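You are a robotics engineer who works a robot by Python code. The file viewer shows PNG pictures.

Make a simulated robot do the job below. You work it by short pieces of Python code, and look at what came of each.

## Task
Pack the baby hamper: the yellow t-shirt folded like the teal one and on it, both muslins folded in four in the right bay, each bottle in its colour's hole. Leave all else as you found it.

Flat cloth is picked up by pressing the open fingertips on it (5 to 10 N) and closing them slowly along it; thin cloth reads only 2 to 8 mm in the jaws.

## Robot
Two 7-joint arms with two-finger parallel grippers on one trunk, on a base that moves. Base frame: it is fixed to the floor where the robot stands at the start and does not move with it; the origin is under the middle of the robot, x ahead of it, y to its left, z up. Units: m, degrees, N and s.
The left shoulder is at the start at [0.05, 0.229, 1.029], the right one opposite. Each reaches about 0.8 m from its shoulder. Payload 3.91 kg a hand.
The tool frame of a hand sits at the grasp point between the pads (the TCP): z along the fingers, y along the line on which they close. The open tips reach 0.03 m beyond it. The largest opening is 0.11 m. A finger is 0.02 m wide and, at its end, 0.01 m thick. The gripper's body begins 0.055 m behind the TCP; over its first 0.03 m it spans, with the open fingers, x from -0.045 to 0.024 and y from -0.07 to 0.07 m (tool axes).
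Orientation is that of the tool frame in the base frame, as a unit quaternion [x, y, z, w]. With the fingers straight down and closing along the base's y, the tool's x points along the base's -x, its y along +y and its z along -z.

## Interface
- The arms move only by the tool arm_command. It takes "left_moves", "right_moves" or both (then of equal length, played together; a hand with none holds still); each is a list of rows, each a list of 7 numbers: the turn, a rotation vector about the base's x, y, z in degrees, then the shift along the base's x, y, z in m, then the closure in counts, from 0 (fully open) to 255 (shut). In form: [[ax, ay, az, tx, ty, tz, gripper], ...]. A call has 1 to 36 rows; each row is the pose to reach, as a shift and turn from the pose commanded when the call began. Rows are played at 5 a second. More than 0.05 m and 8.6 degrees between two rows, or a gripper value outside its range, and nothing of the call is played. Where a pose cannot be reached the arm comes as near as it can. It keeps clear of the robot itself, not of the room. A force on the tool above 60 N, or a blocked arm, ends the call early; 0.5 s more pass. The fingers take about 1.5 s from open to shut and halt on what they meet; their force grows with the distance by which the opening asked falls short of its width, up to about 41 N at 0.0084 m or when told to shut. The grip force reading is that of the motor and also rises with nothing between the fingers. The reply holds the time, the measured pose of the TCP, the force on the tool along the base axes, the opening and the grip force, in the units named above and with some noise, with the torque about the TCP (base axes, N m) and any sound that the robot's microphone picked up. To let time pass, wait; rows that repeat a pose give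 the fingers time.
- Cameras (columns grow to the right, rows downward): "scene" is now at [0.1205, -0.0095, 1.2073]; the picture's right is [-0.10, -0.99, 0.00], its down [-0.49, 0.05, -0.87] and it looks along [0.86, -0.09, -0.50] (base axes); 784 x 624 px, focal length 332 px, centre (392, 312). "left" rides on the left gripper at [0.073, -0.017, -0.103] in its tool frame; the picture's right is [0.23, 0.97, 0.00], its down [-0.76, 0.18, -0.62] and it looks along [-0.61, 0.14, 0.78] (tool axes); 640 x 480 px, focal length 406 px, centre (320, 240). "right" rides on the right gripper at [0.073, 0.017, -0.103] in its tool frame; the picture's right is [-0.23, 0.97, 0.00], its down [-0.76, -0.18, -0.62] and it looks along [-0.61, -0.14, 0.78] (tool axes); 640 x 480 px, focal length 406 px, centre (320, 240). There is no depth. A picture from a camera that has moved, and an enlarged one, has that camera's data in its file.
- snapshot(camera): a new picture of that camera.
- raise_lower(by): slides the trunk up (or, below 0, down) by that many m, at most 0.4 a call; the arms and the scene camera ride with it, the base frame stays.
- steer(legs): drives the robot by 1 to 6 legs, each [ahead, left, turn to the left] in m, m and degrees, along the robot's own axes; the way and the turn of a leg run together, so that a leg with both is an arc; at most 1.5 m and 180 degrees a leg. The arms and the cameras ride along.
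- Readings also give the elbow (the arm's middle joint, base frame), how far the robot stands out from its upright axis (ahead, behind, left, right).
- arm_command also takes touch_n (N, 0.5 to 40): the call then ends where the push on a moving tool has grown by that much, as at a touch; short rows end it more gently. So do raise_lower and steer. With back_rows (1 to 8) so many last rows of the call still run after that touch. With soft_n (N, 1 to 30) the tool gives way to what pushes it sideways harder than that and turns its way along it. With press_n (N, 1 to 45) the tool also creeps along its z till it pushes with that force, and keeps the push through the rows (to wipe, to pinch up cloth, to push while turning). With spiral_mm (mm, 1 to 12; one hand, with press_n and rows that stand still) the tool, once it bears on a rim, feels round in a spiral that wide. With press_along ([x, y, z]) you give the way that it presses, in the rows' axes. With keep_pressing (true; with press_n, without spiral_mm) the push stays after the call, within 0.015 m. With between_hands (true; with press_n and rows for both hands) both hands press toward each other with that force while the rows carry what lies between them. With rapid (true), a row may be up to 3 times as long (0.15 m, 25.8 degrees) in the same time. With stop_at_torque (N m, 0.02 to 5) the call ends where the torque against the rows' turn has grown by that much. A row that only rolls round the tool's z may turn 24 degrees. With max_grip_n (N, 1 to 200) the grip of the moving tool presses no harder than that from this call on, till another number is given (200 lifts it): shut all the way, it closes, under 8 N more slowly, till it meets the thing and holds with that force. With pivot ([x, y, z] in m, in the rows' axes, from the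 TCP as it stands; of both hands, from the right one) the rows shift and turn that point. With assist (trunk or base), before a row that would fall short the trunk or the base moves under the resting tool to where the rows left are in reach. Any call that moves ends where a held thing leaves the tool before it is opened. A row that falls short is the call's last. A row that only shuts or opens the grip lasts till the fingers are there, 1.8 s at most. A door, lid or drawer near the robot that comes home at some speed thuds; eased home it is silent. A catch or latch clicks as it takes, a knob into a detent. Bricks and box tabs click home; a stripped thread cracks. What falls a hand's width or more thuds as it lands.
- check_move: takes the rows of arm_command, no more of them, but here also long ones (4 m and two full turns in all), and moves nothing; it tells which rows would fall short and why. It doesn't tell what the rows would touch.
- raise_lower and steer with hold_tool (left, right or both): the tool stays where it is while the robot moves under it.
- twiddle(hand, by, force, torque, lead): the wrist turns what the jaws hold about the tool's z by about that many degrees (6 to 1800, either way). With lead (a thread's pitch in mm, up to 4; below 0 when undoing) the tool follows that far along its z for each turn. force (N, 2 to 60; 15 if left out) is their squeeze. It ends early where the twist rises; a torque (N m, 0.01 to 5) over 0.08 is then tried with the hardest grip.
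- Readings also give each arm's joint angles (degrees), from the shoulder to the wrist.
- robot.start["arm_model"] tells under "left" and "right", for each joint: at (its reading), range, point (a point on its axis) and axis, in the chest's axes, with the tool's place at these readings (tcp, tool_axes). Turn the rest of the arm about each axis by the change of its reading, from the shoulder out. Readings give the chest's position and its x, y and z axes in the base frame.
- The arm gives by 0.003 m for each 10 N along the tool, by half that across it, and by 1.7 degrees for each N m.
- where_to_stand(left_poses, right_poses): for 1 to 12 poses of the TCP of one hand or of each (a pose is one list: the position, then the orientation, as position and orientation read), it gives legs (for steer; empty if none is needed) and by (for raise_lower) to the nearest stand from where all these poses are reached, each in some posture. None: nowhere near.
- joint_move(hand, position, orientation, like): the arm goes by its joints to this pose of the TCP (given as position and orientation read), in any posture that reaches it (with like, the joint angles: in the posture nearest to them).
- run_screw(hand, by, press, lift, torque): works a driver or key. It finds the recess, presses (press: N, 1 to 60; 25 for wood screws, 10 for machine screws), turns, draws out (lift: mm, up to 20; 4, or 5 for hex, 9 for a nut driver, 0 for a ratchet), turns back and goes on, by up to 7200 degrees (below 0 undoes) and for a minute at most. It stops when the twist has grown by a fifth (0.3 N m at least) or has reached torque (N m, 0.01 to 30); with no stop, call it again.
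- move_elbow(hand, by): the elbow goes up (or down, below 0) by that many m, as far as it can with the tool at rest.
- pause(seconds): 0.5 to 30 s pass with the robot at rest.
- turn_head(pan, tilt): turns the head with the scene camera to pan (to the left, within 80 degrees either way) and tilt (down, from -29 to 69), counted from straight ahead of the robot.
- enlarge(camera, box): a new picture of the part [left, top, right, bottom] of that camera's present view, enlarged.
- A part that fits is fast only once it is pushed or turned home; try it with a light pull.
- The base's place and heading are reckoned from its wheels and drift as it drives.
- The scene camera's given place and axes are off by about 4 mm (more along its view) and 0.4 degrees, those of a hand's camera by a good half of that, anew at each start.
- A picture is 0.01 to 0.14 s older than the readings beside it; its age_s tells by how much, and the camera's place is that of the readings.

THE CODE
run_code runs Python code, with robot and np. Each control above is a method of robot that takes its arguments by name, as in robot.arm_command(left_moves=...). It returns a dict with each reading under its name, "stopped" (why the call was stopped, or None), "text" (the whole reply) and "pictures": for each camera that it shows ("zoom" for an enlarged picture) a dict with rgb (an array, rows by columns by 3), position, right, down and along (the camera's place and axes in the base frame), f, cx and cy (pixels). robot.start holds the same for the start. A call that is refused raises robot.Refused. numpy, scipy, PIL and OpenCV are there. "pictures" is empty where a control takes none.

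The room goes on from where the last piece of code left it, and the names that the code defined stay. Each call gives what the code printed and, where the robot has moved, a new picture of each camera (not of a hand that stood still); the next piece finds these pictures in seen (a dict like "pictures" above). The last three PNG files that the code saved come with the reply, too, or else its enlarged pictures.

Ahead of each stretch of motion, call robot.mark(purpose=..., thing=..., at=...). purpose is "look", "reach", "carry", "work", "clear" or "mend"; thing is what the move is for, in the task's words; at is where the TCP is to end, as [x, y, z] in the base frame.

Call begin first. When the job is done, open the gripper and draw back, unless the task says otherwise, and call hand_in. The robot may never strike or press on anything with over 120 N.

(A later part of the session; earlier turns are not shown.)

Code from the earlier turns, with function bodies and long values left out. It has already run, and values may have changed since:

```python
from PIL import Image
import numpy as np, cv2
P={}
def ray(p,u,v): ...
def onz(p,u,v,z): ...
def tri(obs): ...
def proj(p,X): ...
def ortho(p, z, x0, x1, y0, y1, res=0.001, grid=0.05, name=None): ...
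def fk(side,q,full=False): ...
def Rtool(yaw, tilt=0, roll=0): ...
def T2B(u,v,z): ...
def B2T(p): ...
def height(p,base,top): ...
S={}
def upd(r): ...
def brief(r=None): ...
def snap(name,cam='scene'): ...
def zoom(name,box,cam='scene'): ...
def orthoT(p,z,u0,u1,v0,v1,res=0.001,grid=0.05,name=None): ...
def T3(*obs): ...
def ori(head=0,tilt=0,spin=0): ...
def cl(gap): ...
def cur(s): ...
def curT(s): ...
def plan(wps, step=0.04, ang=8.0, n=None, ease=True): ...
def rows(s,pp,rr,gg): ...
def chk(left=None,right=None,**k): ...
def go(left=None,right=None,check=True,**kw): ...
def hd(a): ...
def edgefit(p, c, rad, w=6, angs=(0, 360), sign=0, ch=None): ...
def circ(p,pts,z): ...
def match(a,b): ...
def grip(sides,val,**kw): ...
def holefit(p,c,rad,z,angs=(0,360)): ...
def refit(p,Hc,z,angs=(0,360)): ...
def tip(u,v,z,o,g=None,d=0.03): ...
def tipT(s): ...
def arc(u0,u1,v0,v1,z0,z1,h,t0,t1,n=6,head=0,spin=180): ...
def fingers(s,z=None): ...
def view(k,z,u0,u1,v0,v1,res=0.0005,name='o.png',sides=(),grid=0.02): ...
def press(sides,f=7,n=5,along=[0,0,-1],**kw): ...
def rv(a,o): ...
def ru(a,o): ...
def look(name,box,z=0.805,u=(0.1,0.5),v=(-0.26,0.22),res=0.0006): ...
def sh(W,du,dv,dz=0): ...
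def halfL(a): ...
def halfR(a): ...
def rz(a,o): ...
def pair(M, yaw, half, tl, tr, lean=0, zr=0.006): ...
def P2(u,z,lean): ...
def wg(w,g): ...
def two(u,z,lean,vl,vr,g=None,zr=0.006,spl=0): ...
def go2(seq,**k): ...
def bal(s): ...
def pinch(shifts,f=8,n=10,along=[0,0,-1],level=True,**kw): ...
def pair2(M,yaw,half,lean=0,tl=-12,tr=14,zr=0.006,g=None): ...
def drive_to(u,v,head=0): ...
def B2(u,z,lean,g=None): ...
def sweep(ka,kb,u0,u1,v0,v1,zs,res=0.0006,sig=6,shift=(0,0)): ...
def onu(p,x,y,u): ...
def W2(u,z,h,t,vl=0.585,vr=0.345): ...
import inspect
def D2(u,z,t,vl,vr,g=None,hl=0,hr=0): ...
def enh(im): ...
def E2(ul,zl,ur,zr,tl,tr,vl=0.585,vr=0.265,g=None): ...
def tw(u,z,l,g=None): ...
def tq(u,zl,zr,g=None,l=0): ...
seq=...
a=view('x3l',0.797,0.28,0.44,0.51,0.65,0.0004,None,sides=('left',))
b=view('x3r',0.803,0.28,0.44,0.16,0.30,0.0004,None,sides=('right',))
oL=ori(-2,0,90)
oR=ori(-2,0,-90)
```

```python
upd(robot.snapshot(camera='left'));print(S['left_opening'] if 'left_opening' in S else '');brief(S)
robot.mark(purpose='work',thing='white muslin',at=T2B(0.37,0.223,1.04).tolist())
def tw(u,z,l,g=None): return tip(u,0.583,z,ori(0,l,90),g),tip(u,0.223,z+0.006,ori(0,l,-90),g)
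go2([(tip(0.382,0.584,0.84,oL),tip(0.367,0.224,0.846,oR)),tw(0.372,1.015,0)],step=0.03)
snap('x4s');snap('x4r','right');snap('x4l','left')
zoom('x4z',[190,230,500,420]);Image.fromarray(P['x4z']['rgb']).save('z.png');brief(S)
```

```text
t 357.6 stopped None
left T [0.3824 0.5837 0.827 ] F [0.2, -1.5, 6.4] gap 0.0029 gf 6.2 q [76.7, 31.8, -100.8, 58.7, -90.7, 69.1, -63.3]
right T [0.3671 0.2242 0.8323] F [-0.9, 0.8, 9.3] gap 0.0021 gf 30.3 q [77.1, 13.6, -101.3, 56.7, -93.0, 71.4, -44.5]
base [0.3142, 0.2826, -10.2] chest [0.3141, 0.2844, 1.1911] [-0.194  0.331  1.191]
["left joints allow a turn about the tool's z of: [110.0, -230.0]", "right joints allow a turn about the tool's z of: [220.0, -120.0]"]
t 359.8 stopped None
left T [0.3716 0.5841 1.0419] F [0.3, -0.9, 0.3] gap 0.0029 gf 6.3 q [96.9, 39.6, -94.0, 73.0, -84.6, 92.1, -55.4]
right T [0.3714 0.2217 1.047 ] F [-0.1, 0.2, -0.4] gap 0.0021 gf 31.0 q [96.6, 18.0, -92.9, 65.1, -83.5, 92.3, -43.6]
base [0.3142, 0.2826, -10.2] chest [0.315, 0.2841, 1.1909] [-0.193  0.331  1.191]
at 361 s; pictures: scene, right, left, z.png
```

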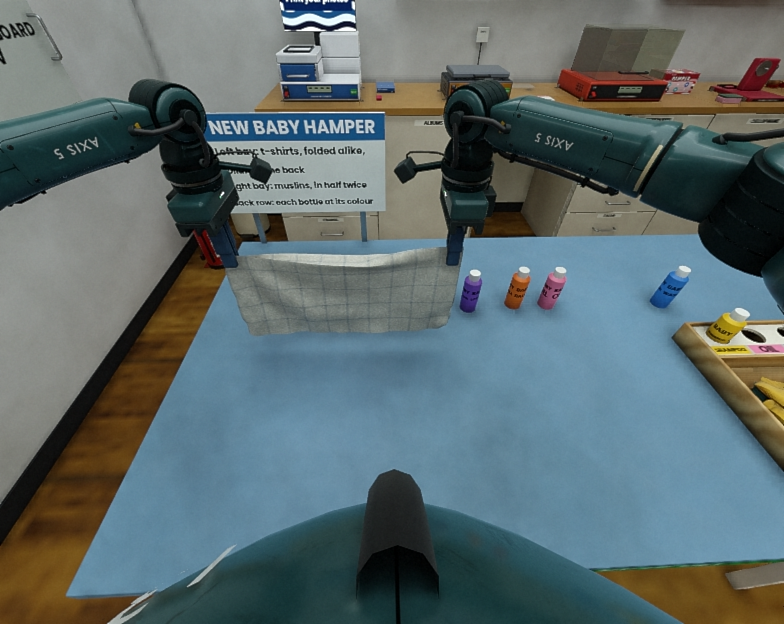

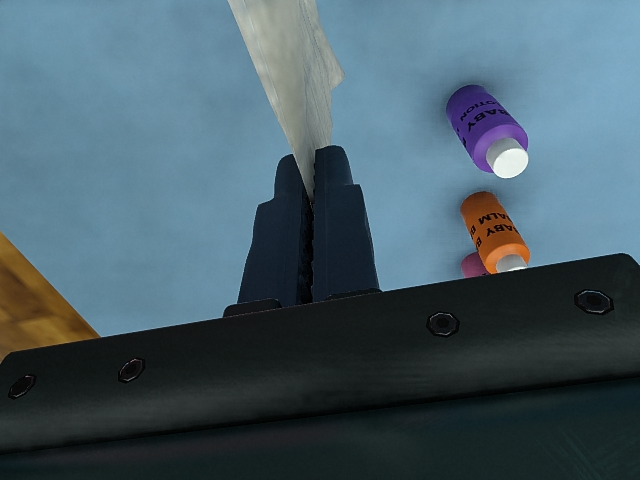

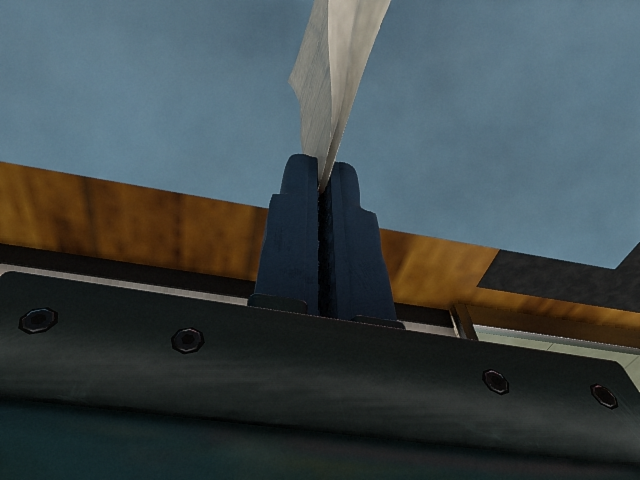

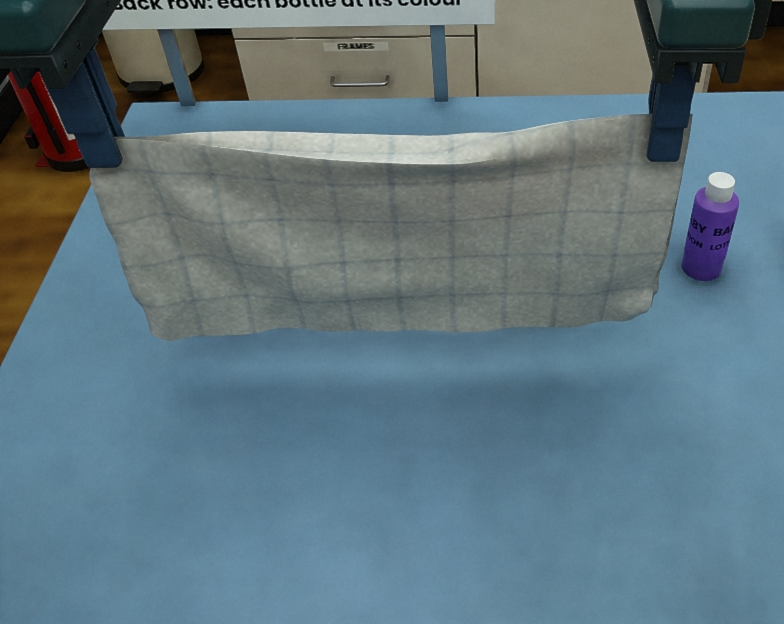

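```python
robot.mark(purpose='work',thing='white muslin',at=T2B(0.15,0.223,0.84).tolist())
def tw(u,z,l,g=None): return tip(u,0.584,z,ori(0,l,90),g),tip(u,0.222,z+0.006,ori(0,l,-90),g)
seq=[tw(0.368,0.978,2),tw(0.343,0.957,8),tw(0.288,0.932,18),tw(0.22,0.872,30),tw(0.168,0.811,36)]
try: go2(seq,step=0.026)
except RuntimeError as e:
    print(e);seq[-1]=tw(0.168,0.811,31);seq[-2]=tw(0.22,0.872,27);go2(seq,step=0.026)
snap('x5s');snap('x5r','right');snap('x5l','left')
look('x5z',[160,300,520,510],z=0.802,u=(0.08,0.42),v=(0.15,0.66),res=0.0006);brief(S)
```

```text
N=14 left hand would fall short: row 13, 14 (row 13: joint 5 at its end (1 is at the shoulder); short by 0.019 m and 1.0 degrees; another posture of the arm reaches the last pose; with assist the robot looks for a place from which the rows are in reach)
["left joints allow a turn about the tool's z of: [160.0, -190.0]", "right joints allow a turn about the tool's z of: [170.0, -220.0]"]
t 365.4 stopped None
left T [0.1527 0.5839 0.836 ] F [0.3, -1.3, 2.0] gap 0.0029 gf 6.5 q [24.1, 69.6, -66.6, 134.3, -163.4, 66.7, -14.3]
right T [0.1529 0.2222 0.8425] F [0.9, -0.4, -0.2] gap 0.0021 gf 30.4 q [74.8, 32.3, -118.5, 128.9, -154.9, 81.8, 22.0]
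base [0.3142, 0.2826, -10.2] chest [0.3151, 0.2841, 1.1908] [-0.193  0.331  1.191]
at 366 s; pictures: scene, right, left, z.png, o1.png
```

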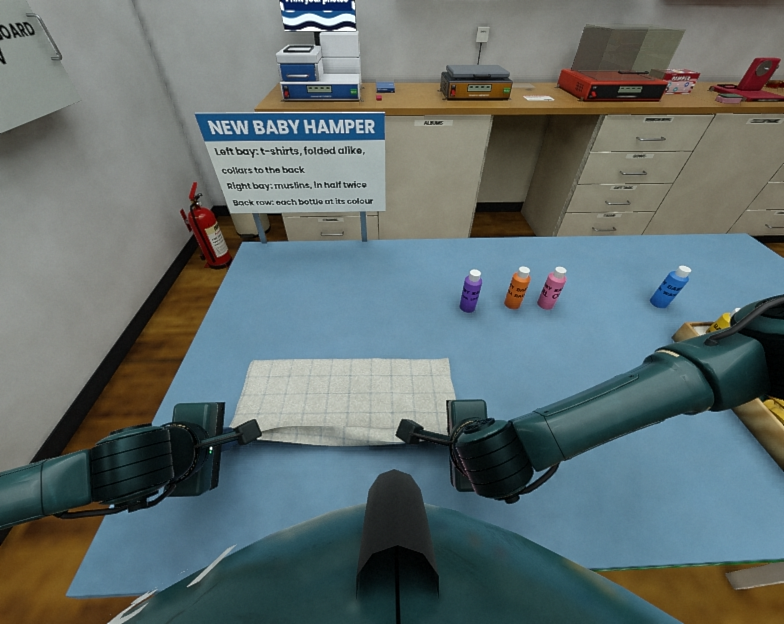

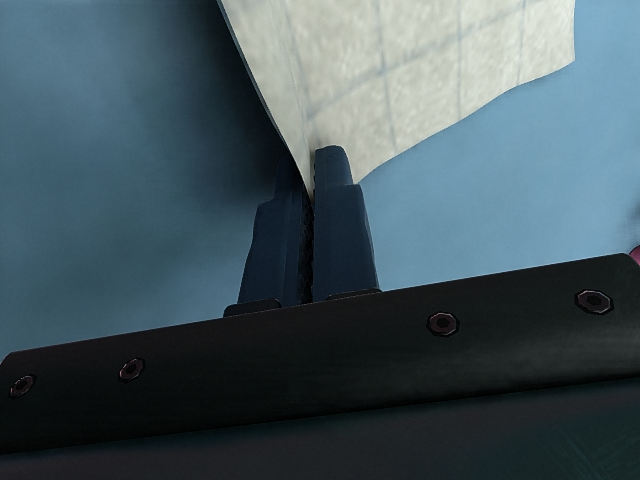

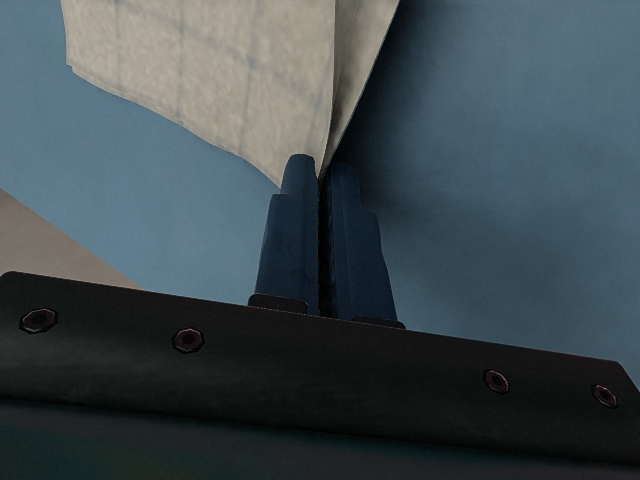

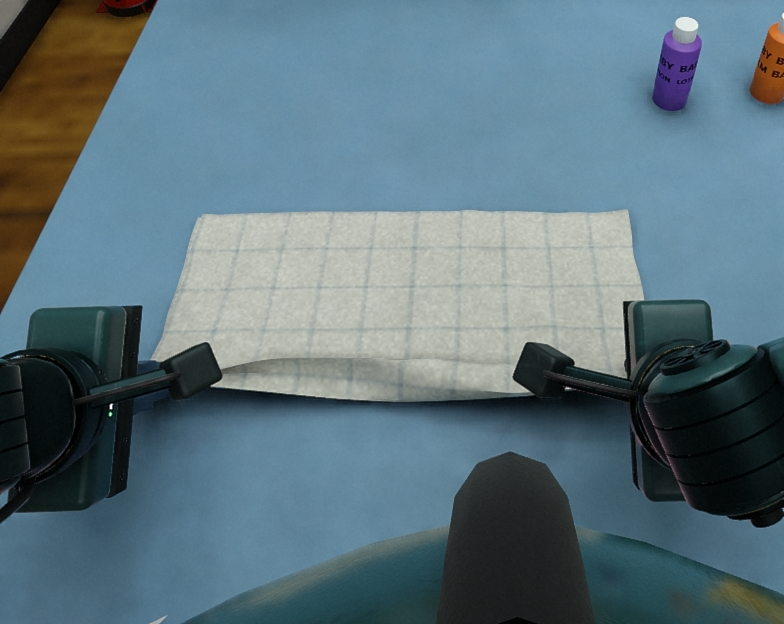

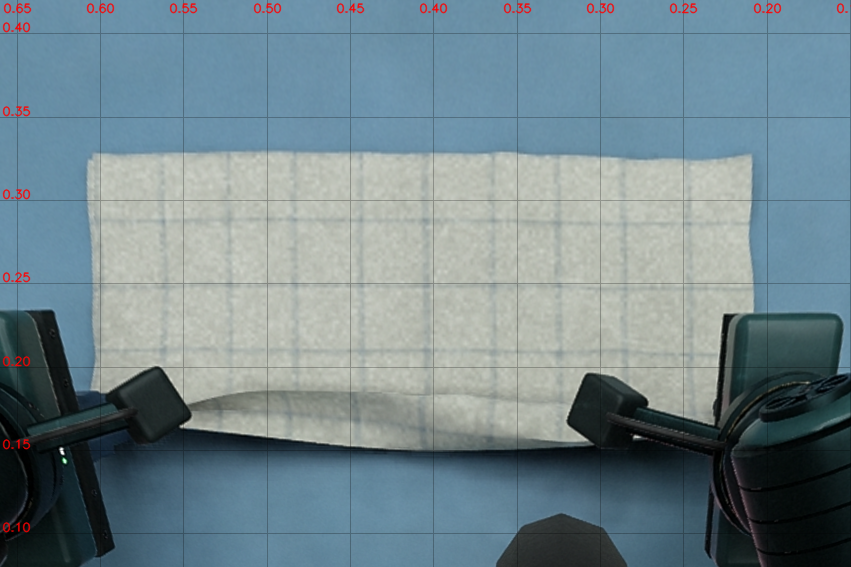

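```python
robot.mark(purpose='clear',thing='white muslin',at=T2B(0.12,0.222,0.89).tolist())
seq=[tw(0.166,0.810,30,cl(0.014)),tw(0.145,0.808,25,cl(0.014)),tw(0.118,0.809,19,cl(0.014)),tw(0.118,0.86,10,cl(0.03))]
go2(seq,step=0.016)
snap('x6s');snap('x6r','right');snap('x6l','left')
look('x6z',[160,300,520,510],z=0.802,u=(0.08,0.42),v=(0.15,0.66),res=0.0006);brief(S)
```

```text
["left joints allow a turn about the tool's z of: [150.0, -230.0]", "right joints allow a turn about the tool's z of: [190.0, -210.0]"]
t 367.8 stopped None
left T [0.1133 0.5834 0.8904] F [0.3, -1.0, 0.7] gap 0.0283 gf 0.1 q [34.7, 71.7, -60.1, 139.9, -127.7, 82.9, -23.6]
right T [0.1128 0.2219 0.8951] F [0.4, -0.3, 0.1] gap 0.0283 gf 0.0 q [82.9, 36.0, -108.7, 133.6, -120.7, 79.4, 11.4]
base [0.3142, 0.2826, -10.2] chest [0.3151, 0.2841, 1.1911] [-0.193  0.331  1.191]
at 368 s; pictures: scene, right, left, z.png, o1.png
```

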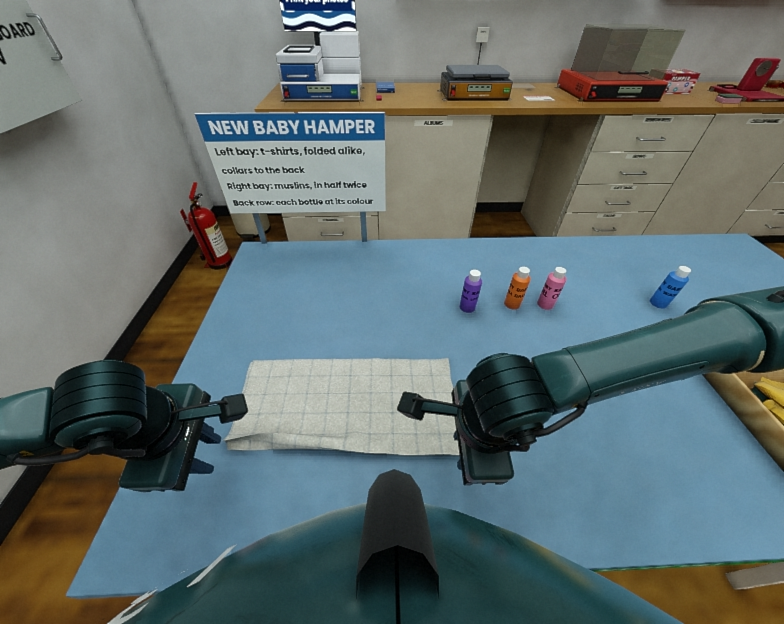

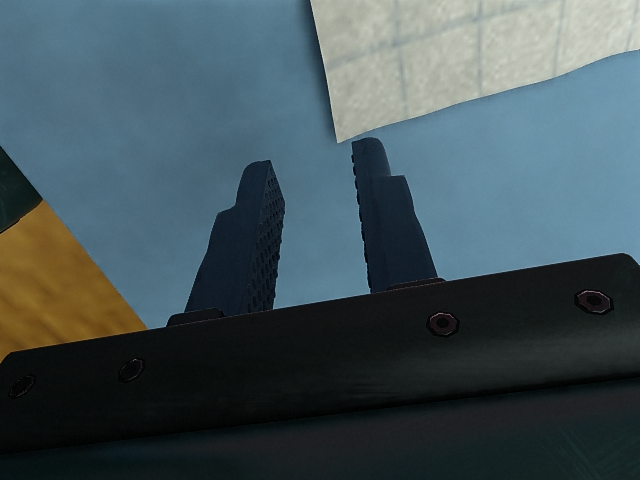

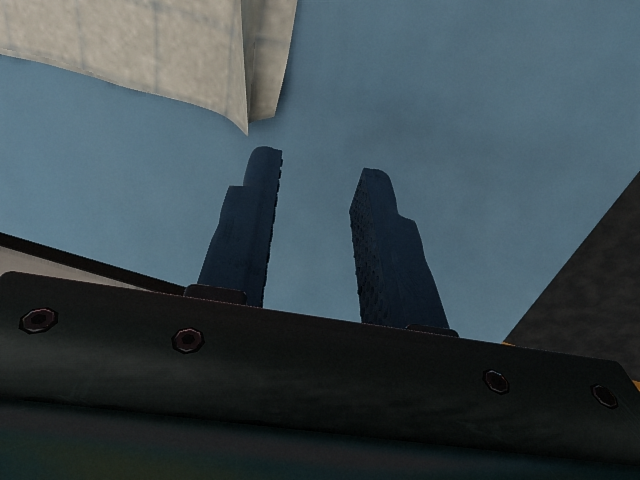

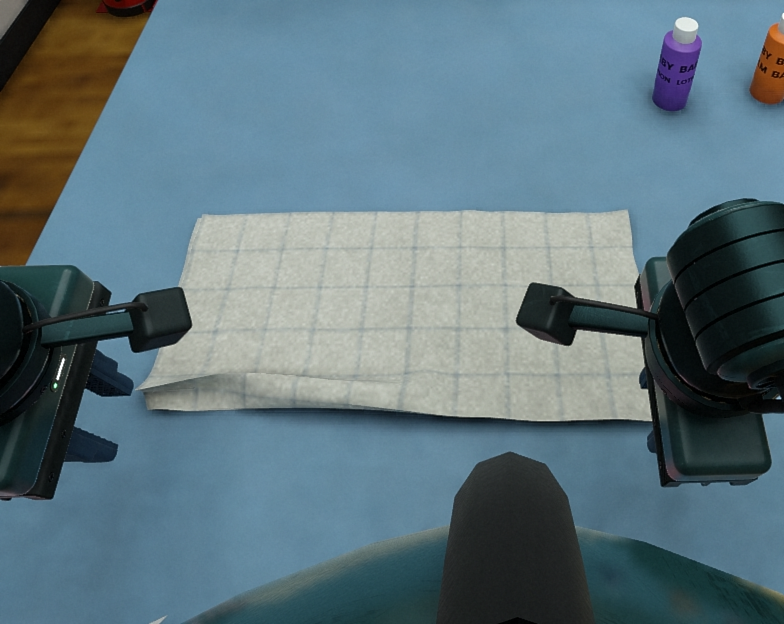

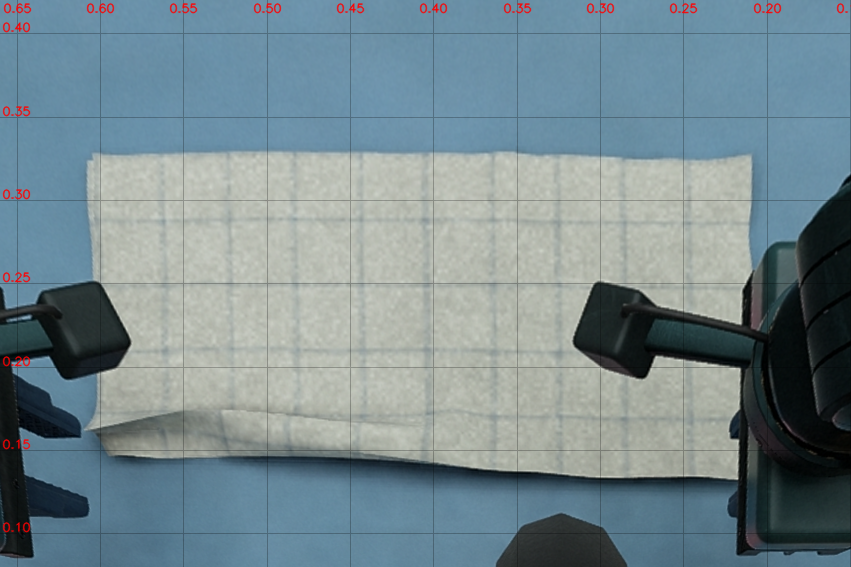

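```python
robot.mark(purpose='reach',thing='white muslin',at=T2B(0.165,0.404,0.875).tolist())
g=cl(0.07)
fin=pair2((0.241,0.405,0.842),0,0.074,g=g)
mid=(tip(0.25,0.52,0.885,ori(0,-4,40),g),tip(0.135,0.30,0.885,ori(0,14,-140),g))
chk([mid[0],fin[0]],[mid[1],fin[1]],step=0.035)
go2([mid,fin],step=0.035)
snap('y0s');snap('y0r','right');snap('y0l','left')
a=view('y0l',0.799,0.25,0.37,0.33,0.48,0.0004,None,sides=('left',));b=view('y0r',0.805,0.11,0.23,0.33,0.48,0.0004,None,sides=('right',))
n_=min(len(a),len(b));Image.fromarray(np.hstack([a[:n_],b[:n_]])).save('o2.png');brief(S)
```

```text
rows 14 every row is in reach
["left joints allow a turn about the tool's z of: [40.0, -320.0]", "right joints allow a turn about the tool's z of: [100.0, -280.0]"]
t 371.1 stopped None
left T [0.3209 0.4053 0.8704] F [0.7, -0.7, 0.2] gap 0.0699 gf 0.1 q [66.0, 13.9, -73.0, 63.1, -106.8, 97.2, -132.7]
right T [0.159  0.405  0.8769] F [0.2, -0.5, 0.0] gap 0.0697 gf 0.1 q [66.2, 2.4, -92.7, 100.9, -127.7, 92.5, 97.5]
base [0.3142, 0.2826, -10.2] chest [0.315, 0.2841, 1.1904] [-0.193  0.331  1.19 ]
at 371 s; pictures: scene, right, left, o2.png
```

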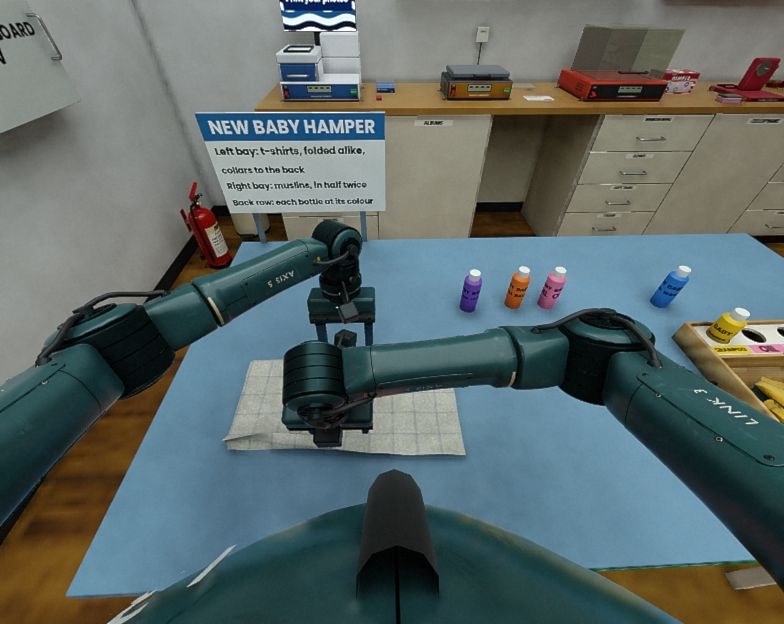

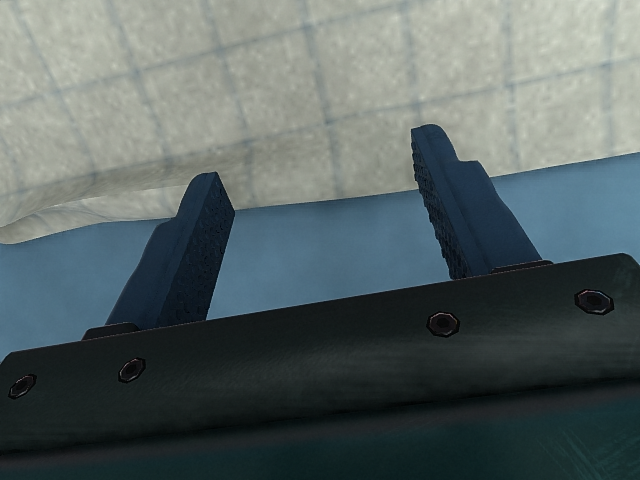

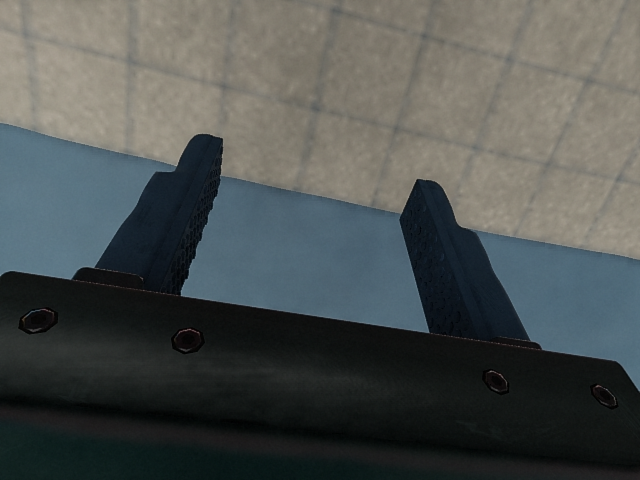

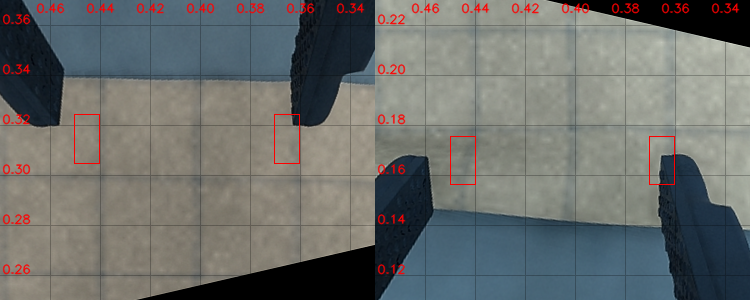

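```python
t0={s:np.array(S[s+'_wrist_torque']) for s in ('left','right')}
M0=(0.2405,0.4015);hf=0.0755
go2([pair2((*M0,0.805),0,hf)],step=0.02)
press(['left','right'],8,4,keep_pressing=True)
print(tipT('left'),tipT('right'),bal('left'),bal('right'))
pinch({'left':(0,0),'right':(0,0)},f=8,n=10)
brief(S)
```

```text
["left joints allow a turn about the tool's z of: [30.0, -320.0]", "right joints allow a turn about the tool's z of: [100.0, -290.0]"]
[]
[0.3156 0.4016 0.799 ] [0.1655 0.4016 0.8059] -0.31114290167928005 0.0043320741054130845
[]
t 378.4 stopped None
left T [0.3227 0.401  0.829 ] F [0.4, 0.2, 8.3] gap 0.0081 gf 39.9 q [63.6, 11.3, -75.4, 57.3, -108.8, 92.1, -134.9]
right T [0.1586 0.4023 0.835 ] F [1.8, -0.4, 8.3] gap 0.0026 gf 30.7 q [62.8, 2.5, -96.5, 97.4, -132.1, 88.2, 96.9]
base [0.3142, 0.2826, -10.2] chest [0.3141, 0.2842, 1.1904] [-0.194  0.331  1.19 ]
at 378 s; pictures: scene, right, left
```

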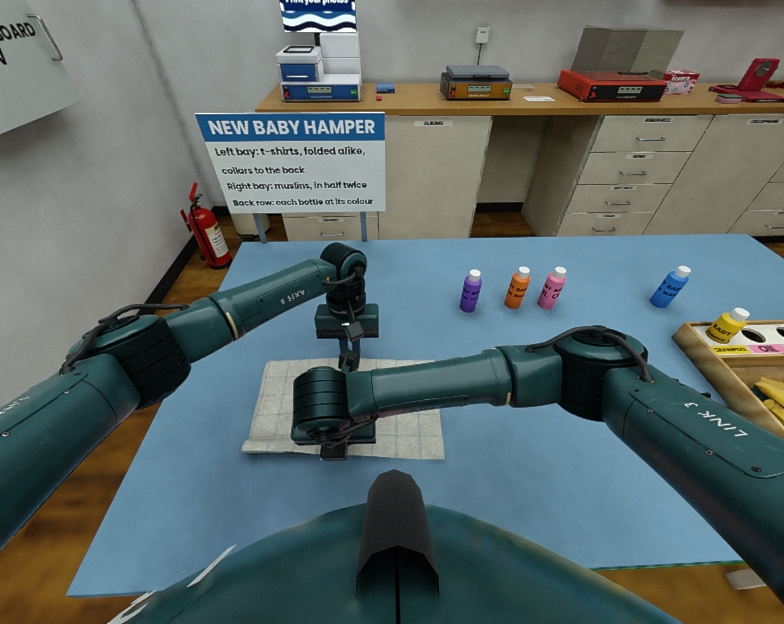

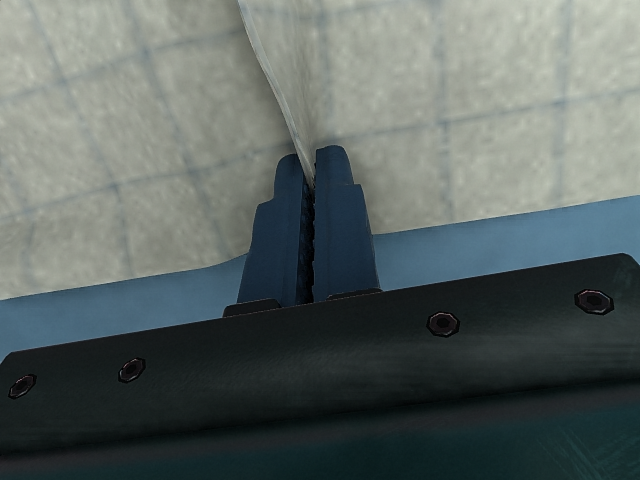

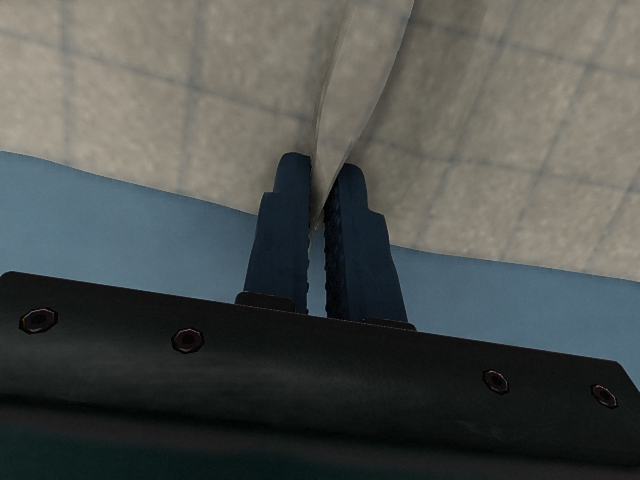

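```python
robot.mark(purpose='carry',thing='white muslin',at=T2B(0.28,0.17,1.1).tolist())
seq=[pair2((*M0,0.85),0,hf),pair2((0.245,0.39,0.995),4,hf),pair2((0.27,0.32,1.05),45,hf),pair2((0.28,0.24,1.07),90,hf)]
go2(seq,step=0.035,ang=7)
snap('y1s');snap('y1r','right');snap('y1l','left')
zoom('y1z',[300,190,560,420]);Image.fromarray(P['y1z']['rgb']).save('z.png');brief(S)
```

```text
["left joints allow a turn about the tool's z of: [150.0, -190.0]", "right joints allow a turn about the tool's z of: [210.0, -130.0]"]
t 382.8 stopped None
left T [0.2791 0.3212 1.0955] F [0.4, -3.0, 0.4] gap 0.0068 gf 34.7 q [92.6, 17.9, -77.4, 87.2, -84.5, 91.6, -18.9]
right T [0.2795 0.1561 1.1014] F [0.4, 2.2, 0.1] gap 0.0026 gf 30.6 q [85.0, 42.6, -66.1, 96.6, -82.9, 99.4, -35.4]
base [0.3142, 0.2826, -10.2] chest [0.3153, 0.2841, 1.1926] [-0.193  0.331  1.193]
at 383 s; pictures: scene, right, left, z.png
```

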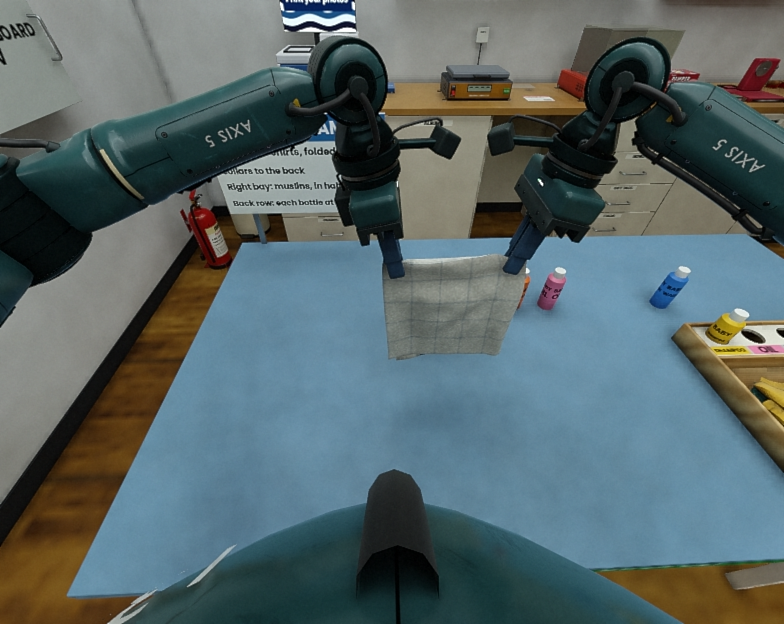

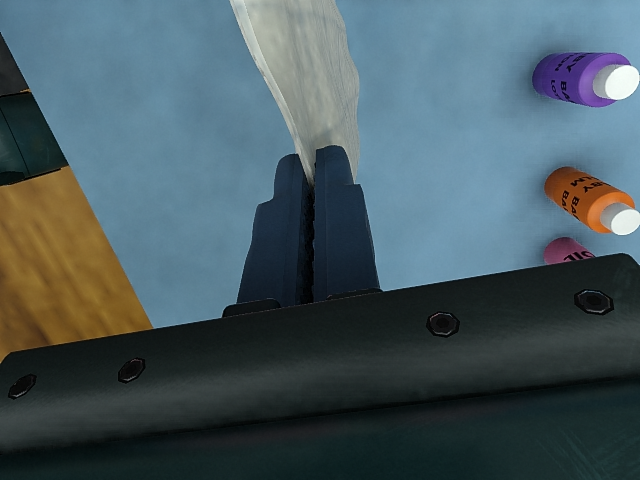

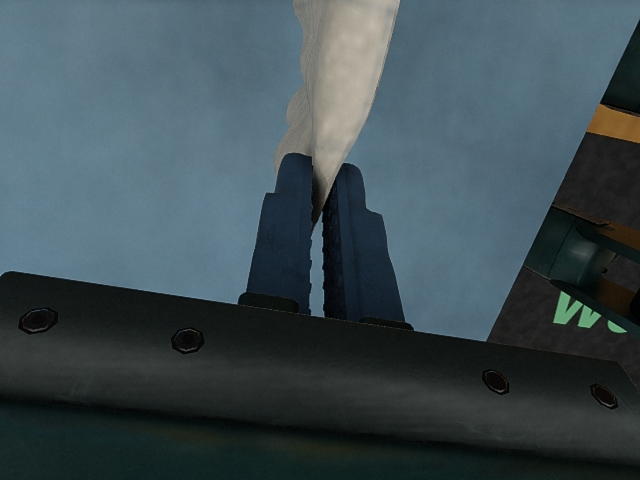

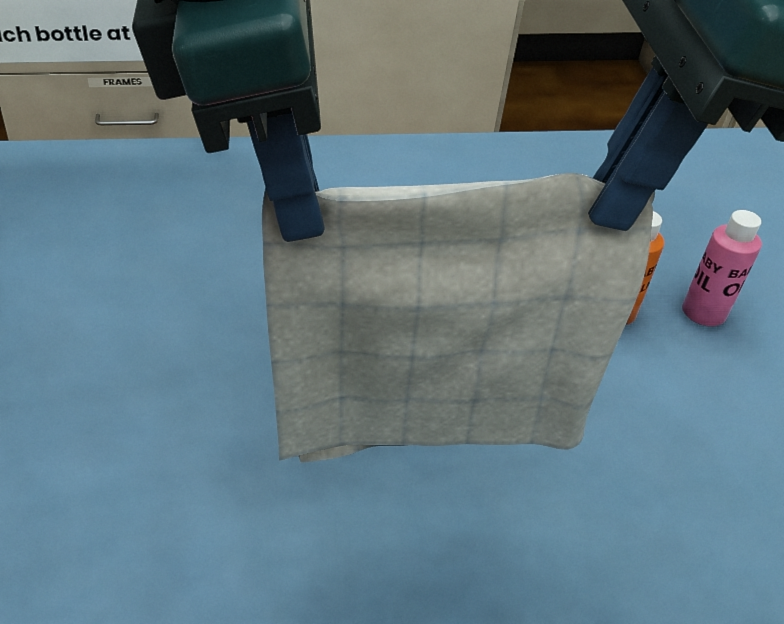

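```python
robot.mark(purpose='carry',thing='white muslin',at=T2B(0.2,-0.63,1.1).tolist())
r=drive_to(-0.27,-0.46)
brief(S)
snap('y2s');snap('y2r','right');snap('y2l','left')
look('y2z',[330,280,660,540],z=0.845,u=(-0.02,0.42),v=(-0.82,-0.26),res=0.0007)
```

```text
leg [-0.071 -0.792  0.965]
t 390.5 stopped None
left T [ 0.206  -0.4575  1.0953] F [0.5, -3.4, 0.2] gap 0.0068 gf 35.0 q [92.5, 17.9, -77.3, 87.2, -84.5, 91.7, -19.1]
right T [ 0.2109 -0.6228  1.1013] F [0.5, 2.5, 0.2] gap 0.0026 gf 31.1 q [85.0, 42.5, -66.1, 96.6, -83.0, 99.4, -35.3]
base [0.1127, -0.4819, -8.9] chest [0.1149, -0.4856, 1.1925] [-0.266 -0.461  1.192]
at 391 s; pictures: scene, right, left, z.png, o1.png
```

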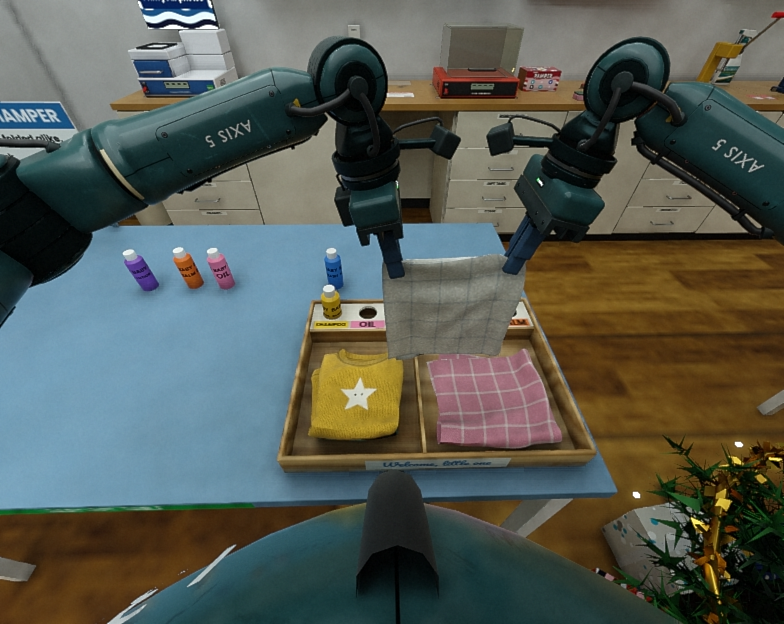

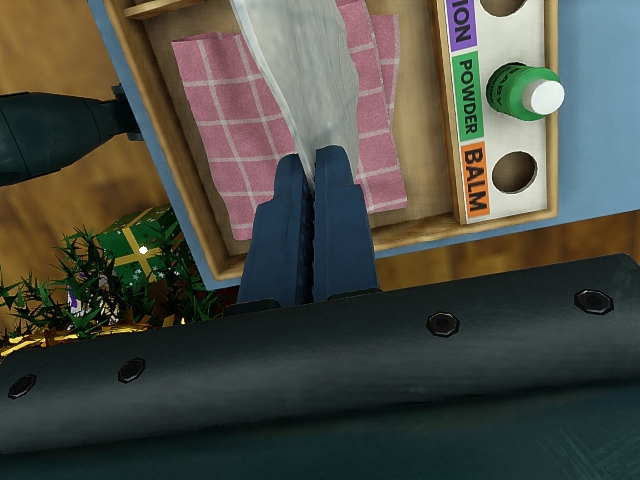

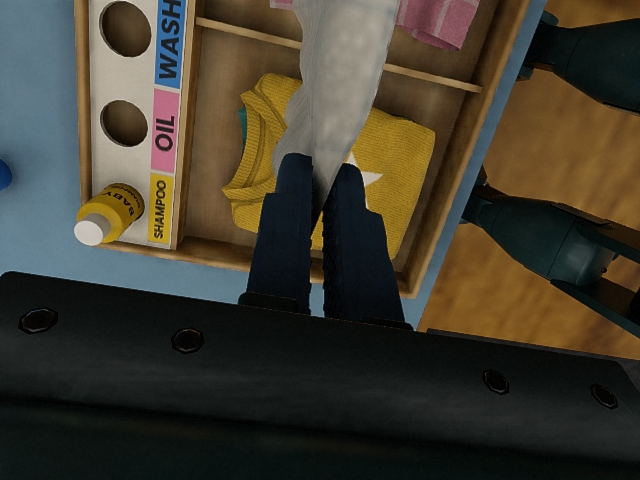

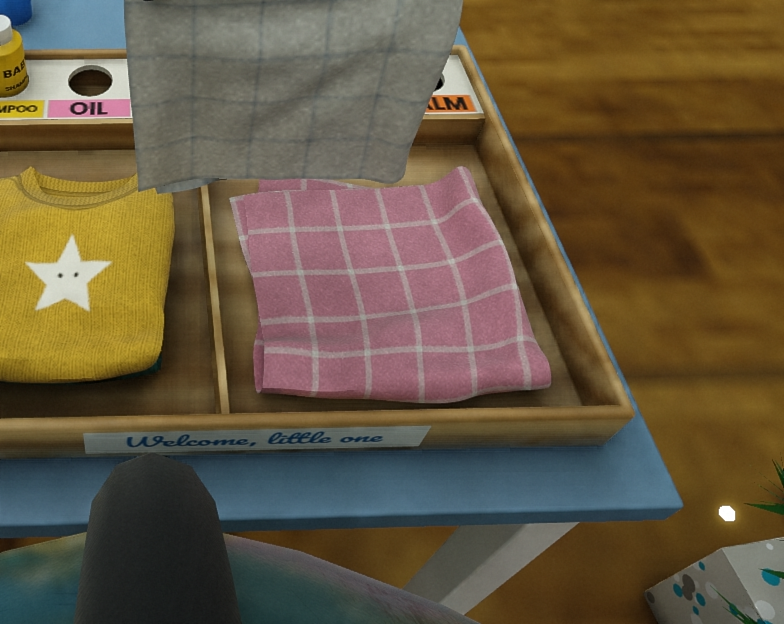

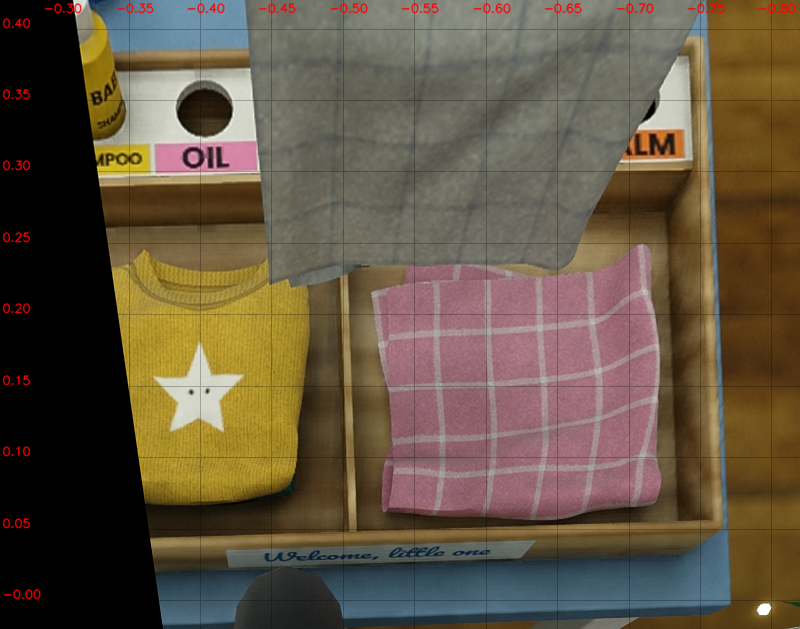

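```python
view('y2r',0.845,0.0,0.42,-0.80,-0.46,0.0006,'o1.png',grid=0.05)
view('y2r',0.814,0.0,0.42,-0.80,-0.46,0.0006,'o2.png',grid=0.05)
view('y2l',0.837,0.0,0.42,-0.58,-0.26,0.0006,'o3.png',grid=0.05)
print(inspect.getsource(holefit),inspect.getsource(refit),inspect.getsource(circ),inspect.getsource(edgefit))
```

```text
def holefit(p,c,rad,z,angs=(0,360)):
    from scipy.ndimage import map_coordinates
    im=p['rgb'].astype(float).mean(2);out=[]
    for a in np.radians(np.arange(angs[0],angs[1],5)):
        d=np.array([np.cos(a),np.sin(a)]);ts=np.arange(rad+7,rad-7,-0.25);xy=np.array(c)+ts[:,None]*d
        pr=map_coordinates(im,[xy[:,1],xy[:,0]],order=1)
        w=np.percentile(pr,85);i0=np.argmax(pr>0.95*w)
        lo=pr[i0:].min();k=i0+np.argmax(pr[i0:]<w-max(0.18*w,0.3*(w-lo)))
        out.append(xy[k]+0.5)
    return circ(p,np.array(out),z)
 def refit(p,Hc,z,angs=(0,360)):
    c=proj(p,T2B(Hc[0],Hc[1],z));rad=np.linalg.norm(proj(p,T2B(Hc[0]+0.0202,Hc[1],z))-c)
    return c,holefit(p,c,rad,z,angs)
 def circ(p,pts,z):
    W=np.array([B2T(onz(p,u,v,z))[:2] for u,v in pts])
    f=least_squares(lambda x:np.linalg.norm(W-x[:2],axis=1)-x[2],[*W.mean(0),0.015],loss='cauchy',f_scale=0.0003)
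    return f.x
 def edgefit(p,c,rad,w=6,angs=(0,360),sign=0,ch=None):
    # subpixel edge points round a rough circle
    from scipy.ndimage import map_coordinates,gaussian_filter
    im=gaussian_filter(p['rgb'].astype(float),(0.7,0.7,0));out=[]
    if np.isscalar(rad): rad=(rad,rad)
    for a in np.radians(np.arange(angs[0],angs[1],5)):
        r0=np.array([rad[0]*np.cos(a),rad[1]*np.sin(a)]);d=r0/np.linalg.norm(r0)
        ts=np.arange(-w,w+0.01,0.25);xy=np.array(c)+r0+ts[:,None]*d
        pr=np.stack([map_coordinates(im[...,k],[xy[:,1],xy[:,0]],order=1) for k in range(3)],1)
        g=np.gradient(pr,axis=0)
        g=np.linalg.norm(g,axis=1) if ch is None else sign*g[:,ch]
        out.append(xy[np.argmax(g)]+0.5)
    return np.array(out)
at 391 s; pictures: o1.png, o2.png, o3.png
```

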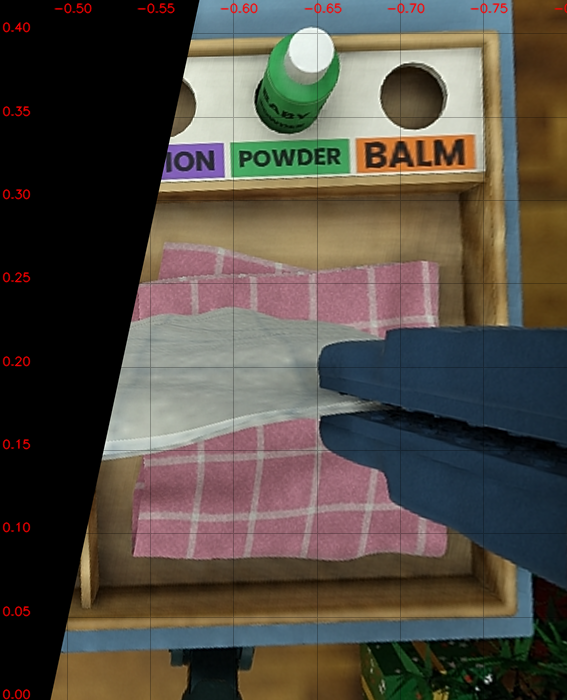

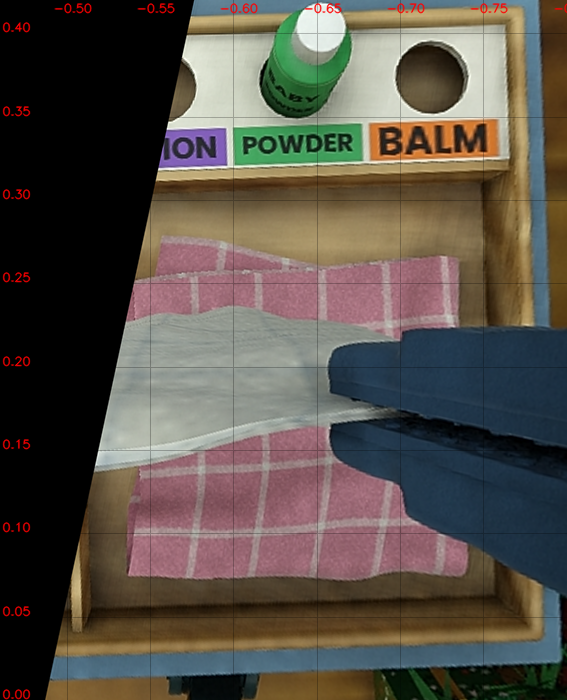

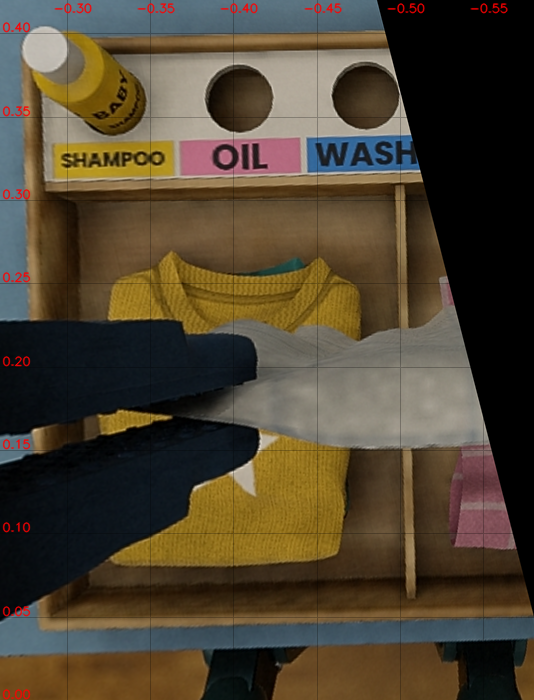

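```python
vc=-0.632;hf=0.074
def B3(u,z,lean,g=None): return pair2((u,vc,z),91,hf,-lean,g=g)
robot.mark(purpose='carry',thing='white muslin',at=T2B(0.10,vc-hf,0.86).tolist())
pre=[B3(0.275,1.03,0)]
seq=[B3(0.298,1.001,0),B3(0.285,0.983,2),B3(0.241,0.974,8),B3(0.198,0.949,14),B3(0.153,0.889,20),B3(0.124,0.844,24),B3(0.113,0.828,25)]
t=chk([s[0] for s in pre+seq],[s[1] for s in pre+seq],step=0.025)
if t.startswith('every'):
    go2(pre,step=0.025)
    go2(seq,step=0.02)
    snap('y3s');snap('y3r','right');snap('y3l','left')
    look('y3z',[390,300,640,500],z=0.818,u=(0.02,0.36),v=(-0.79,-0.47),res=0.0005);brief(S)
```

```text
rows 19 every row is in reach
["left joints allow a turn about the tool's z of: [130.0, -200.0]", "right joints allow a turn about the tool's z of: [230.0, -110.0]"]
["left joints allow a turn about the tool's z of: [230.0, -180.0]", "right joints allow a turn about the tool's z of: [210.0, -150.0]"]
t 397.8 stopped None
left T [ 0.0992 -0.5517  0.8544] F [0.4, -1.3, 1.7] gap 0.0068 gf 34.9 q [73.8, 3.7, -107.7, 104.2, -138.9, 72.8, 20.7]
right T [ 0.1021 -0.7135  0.8608] F [0.8, -0.5, 0.5] gap 0.0026 gf 30.9 q [43.3, 76.7, -76.6, 128.8, -134.2, 47.1, -29.7]
base [0.1127, -0.4821, -8.9] chest [0.1149, -0.486, 1.1925] [-0.266 -0.461  1.192]
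at 398 s; pictures: scene, right, left, z.png, o1.png
```

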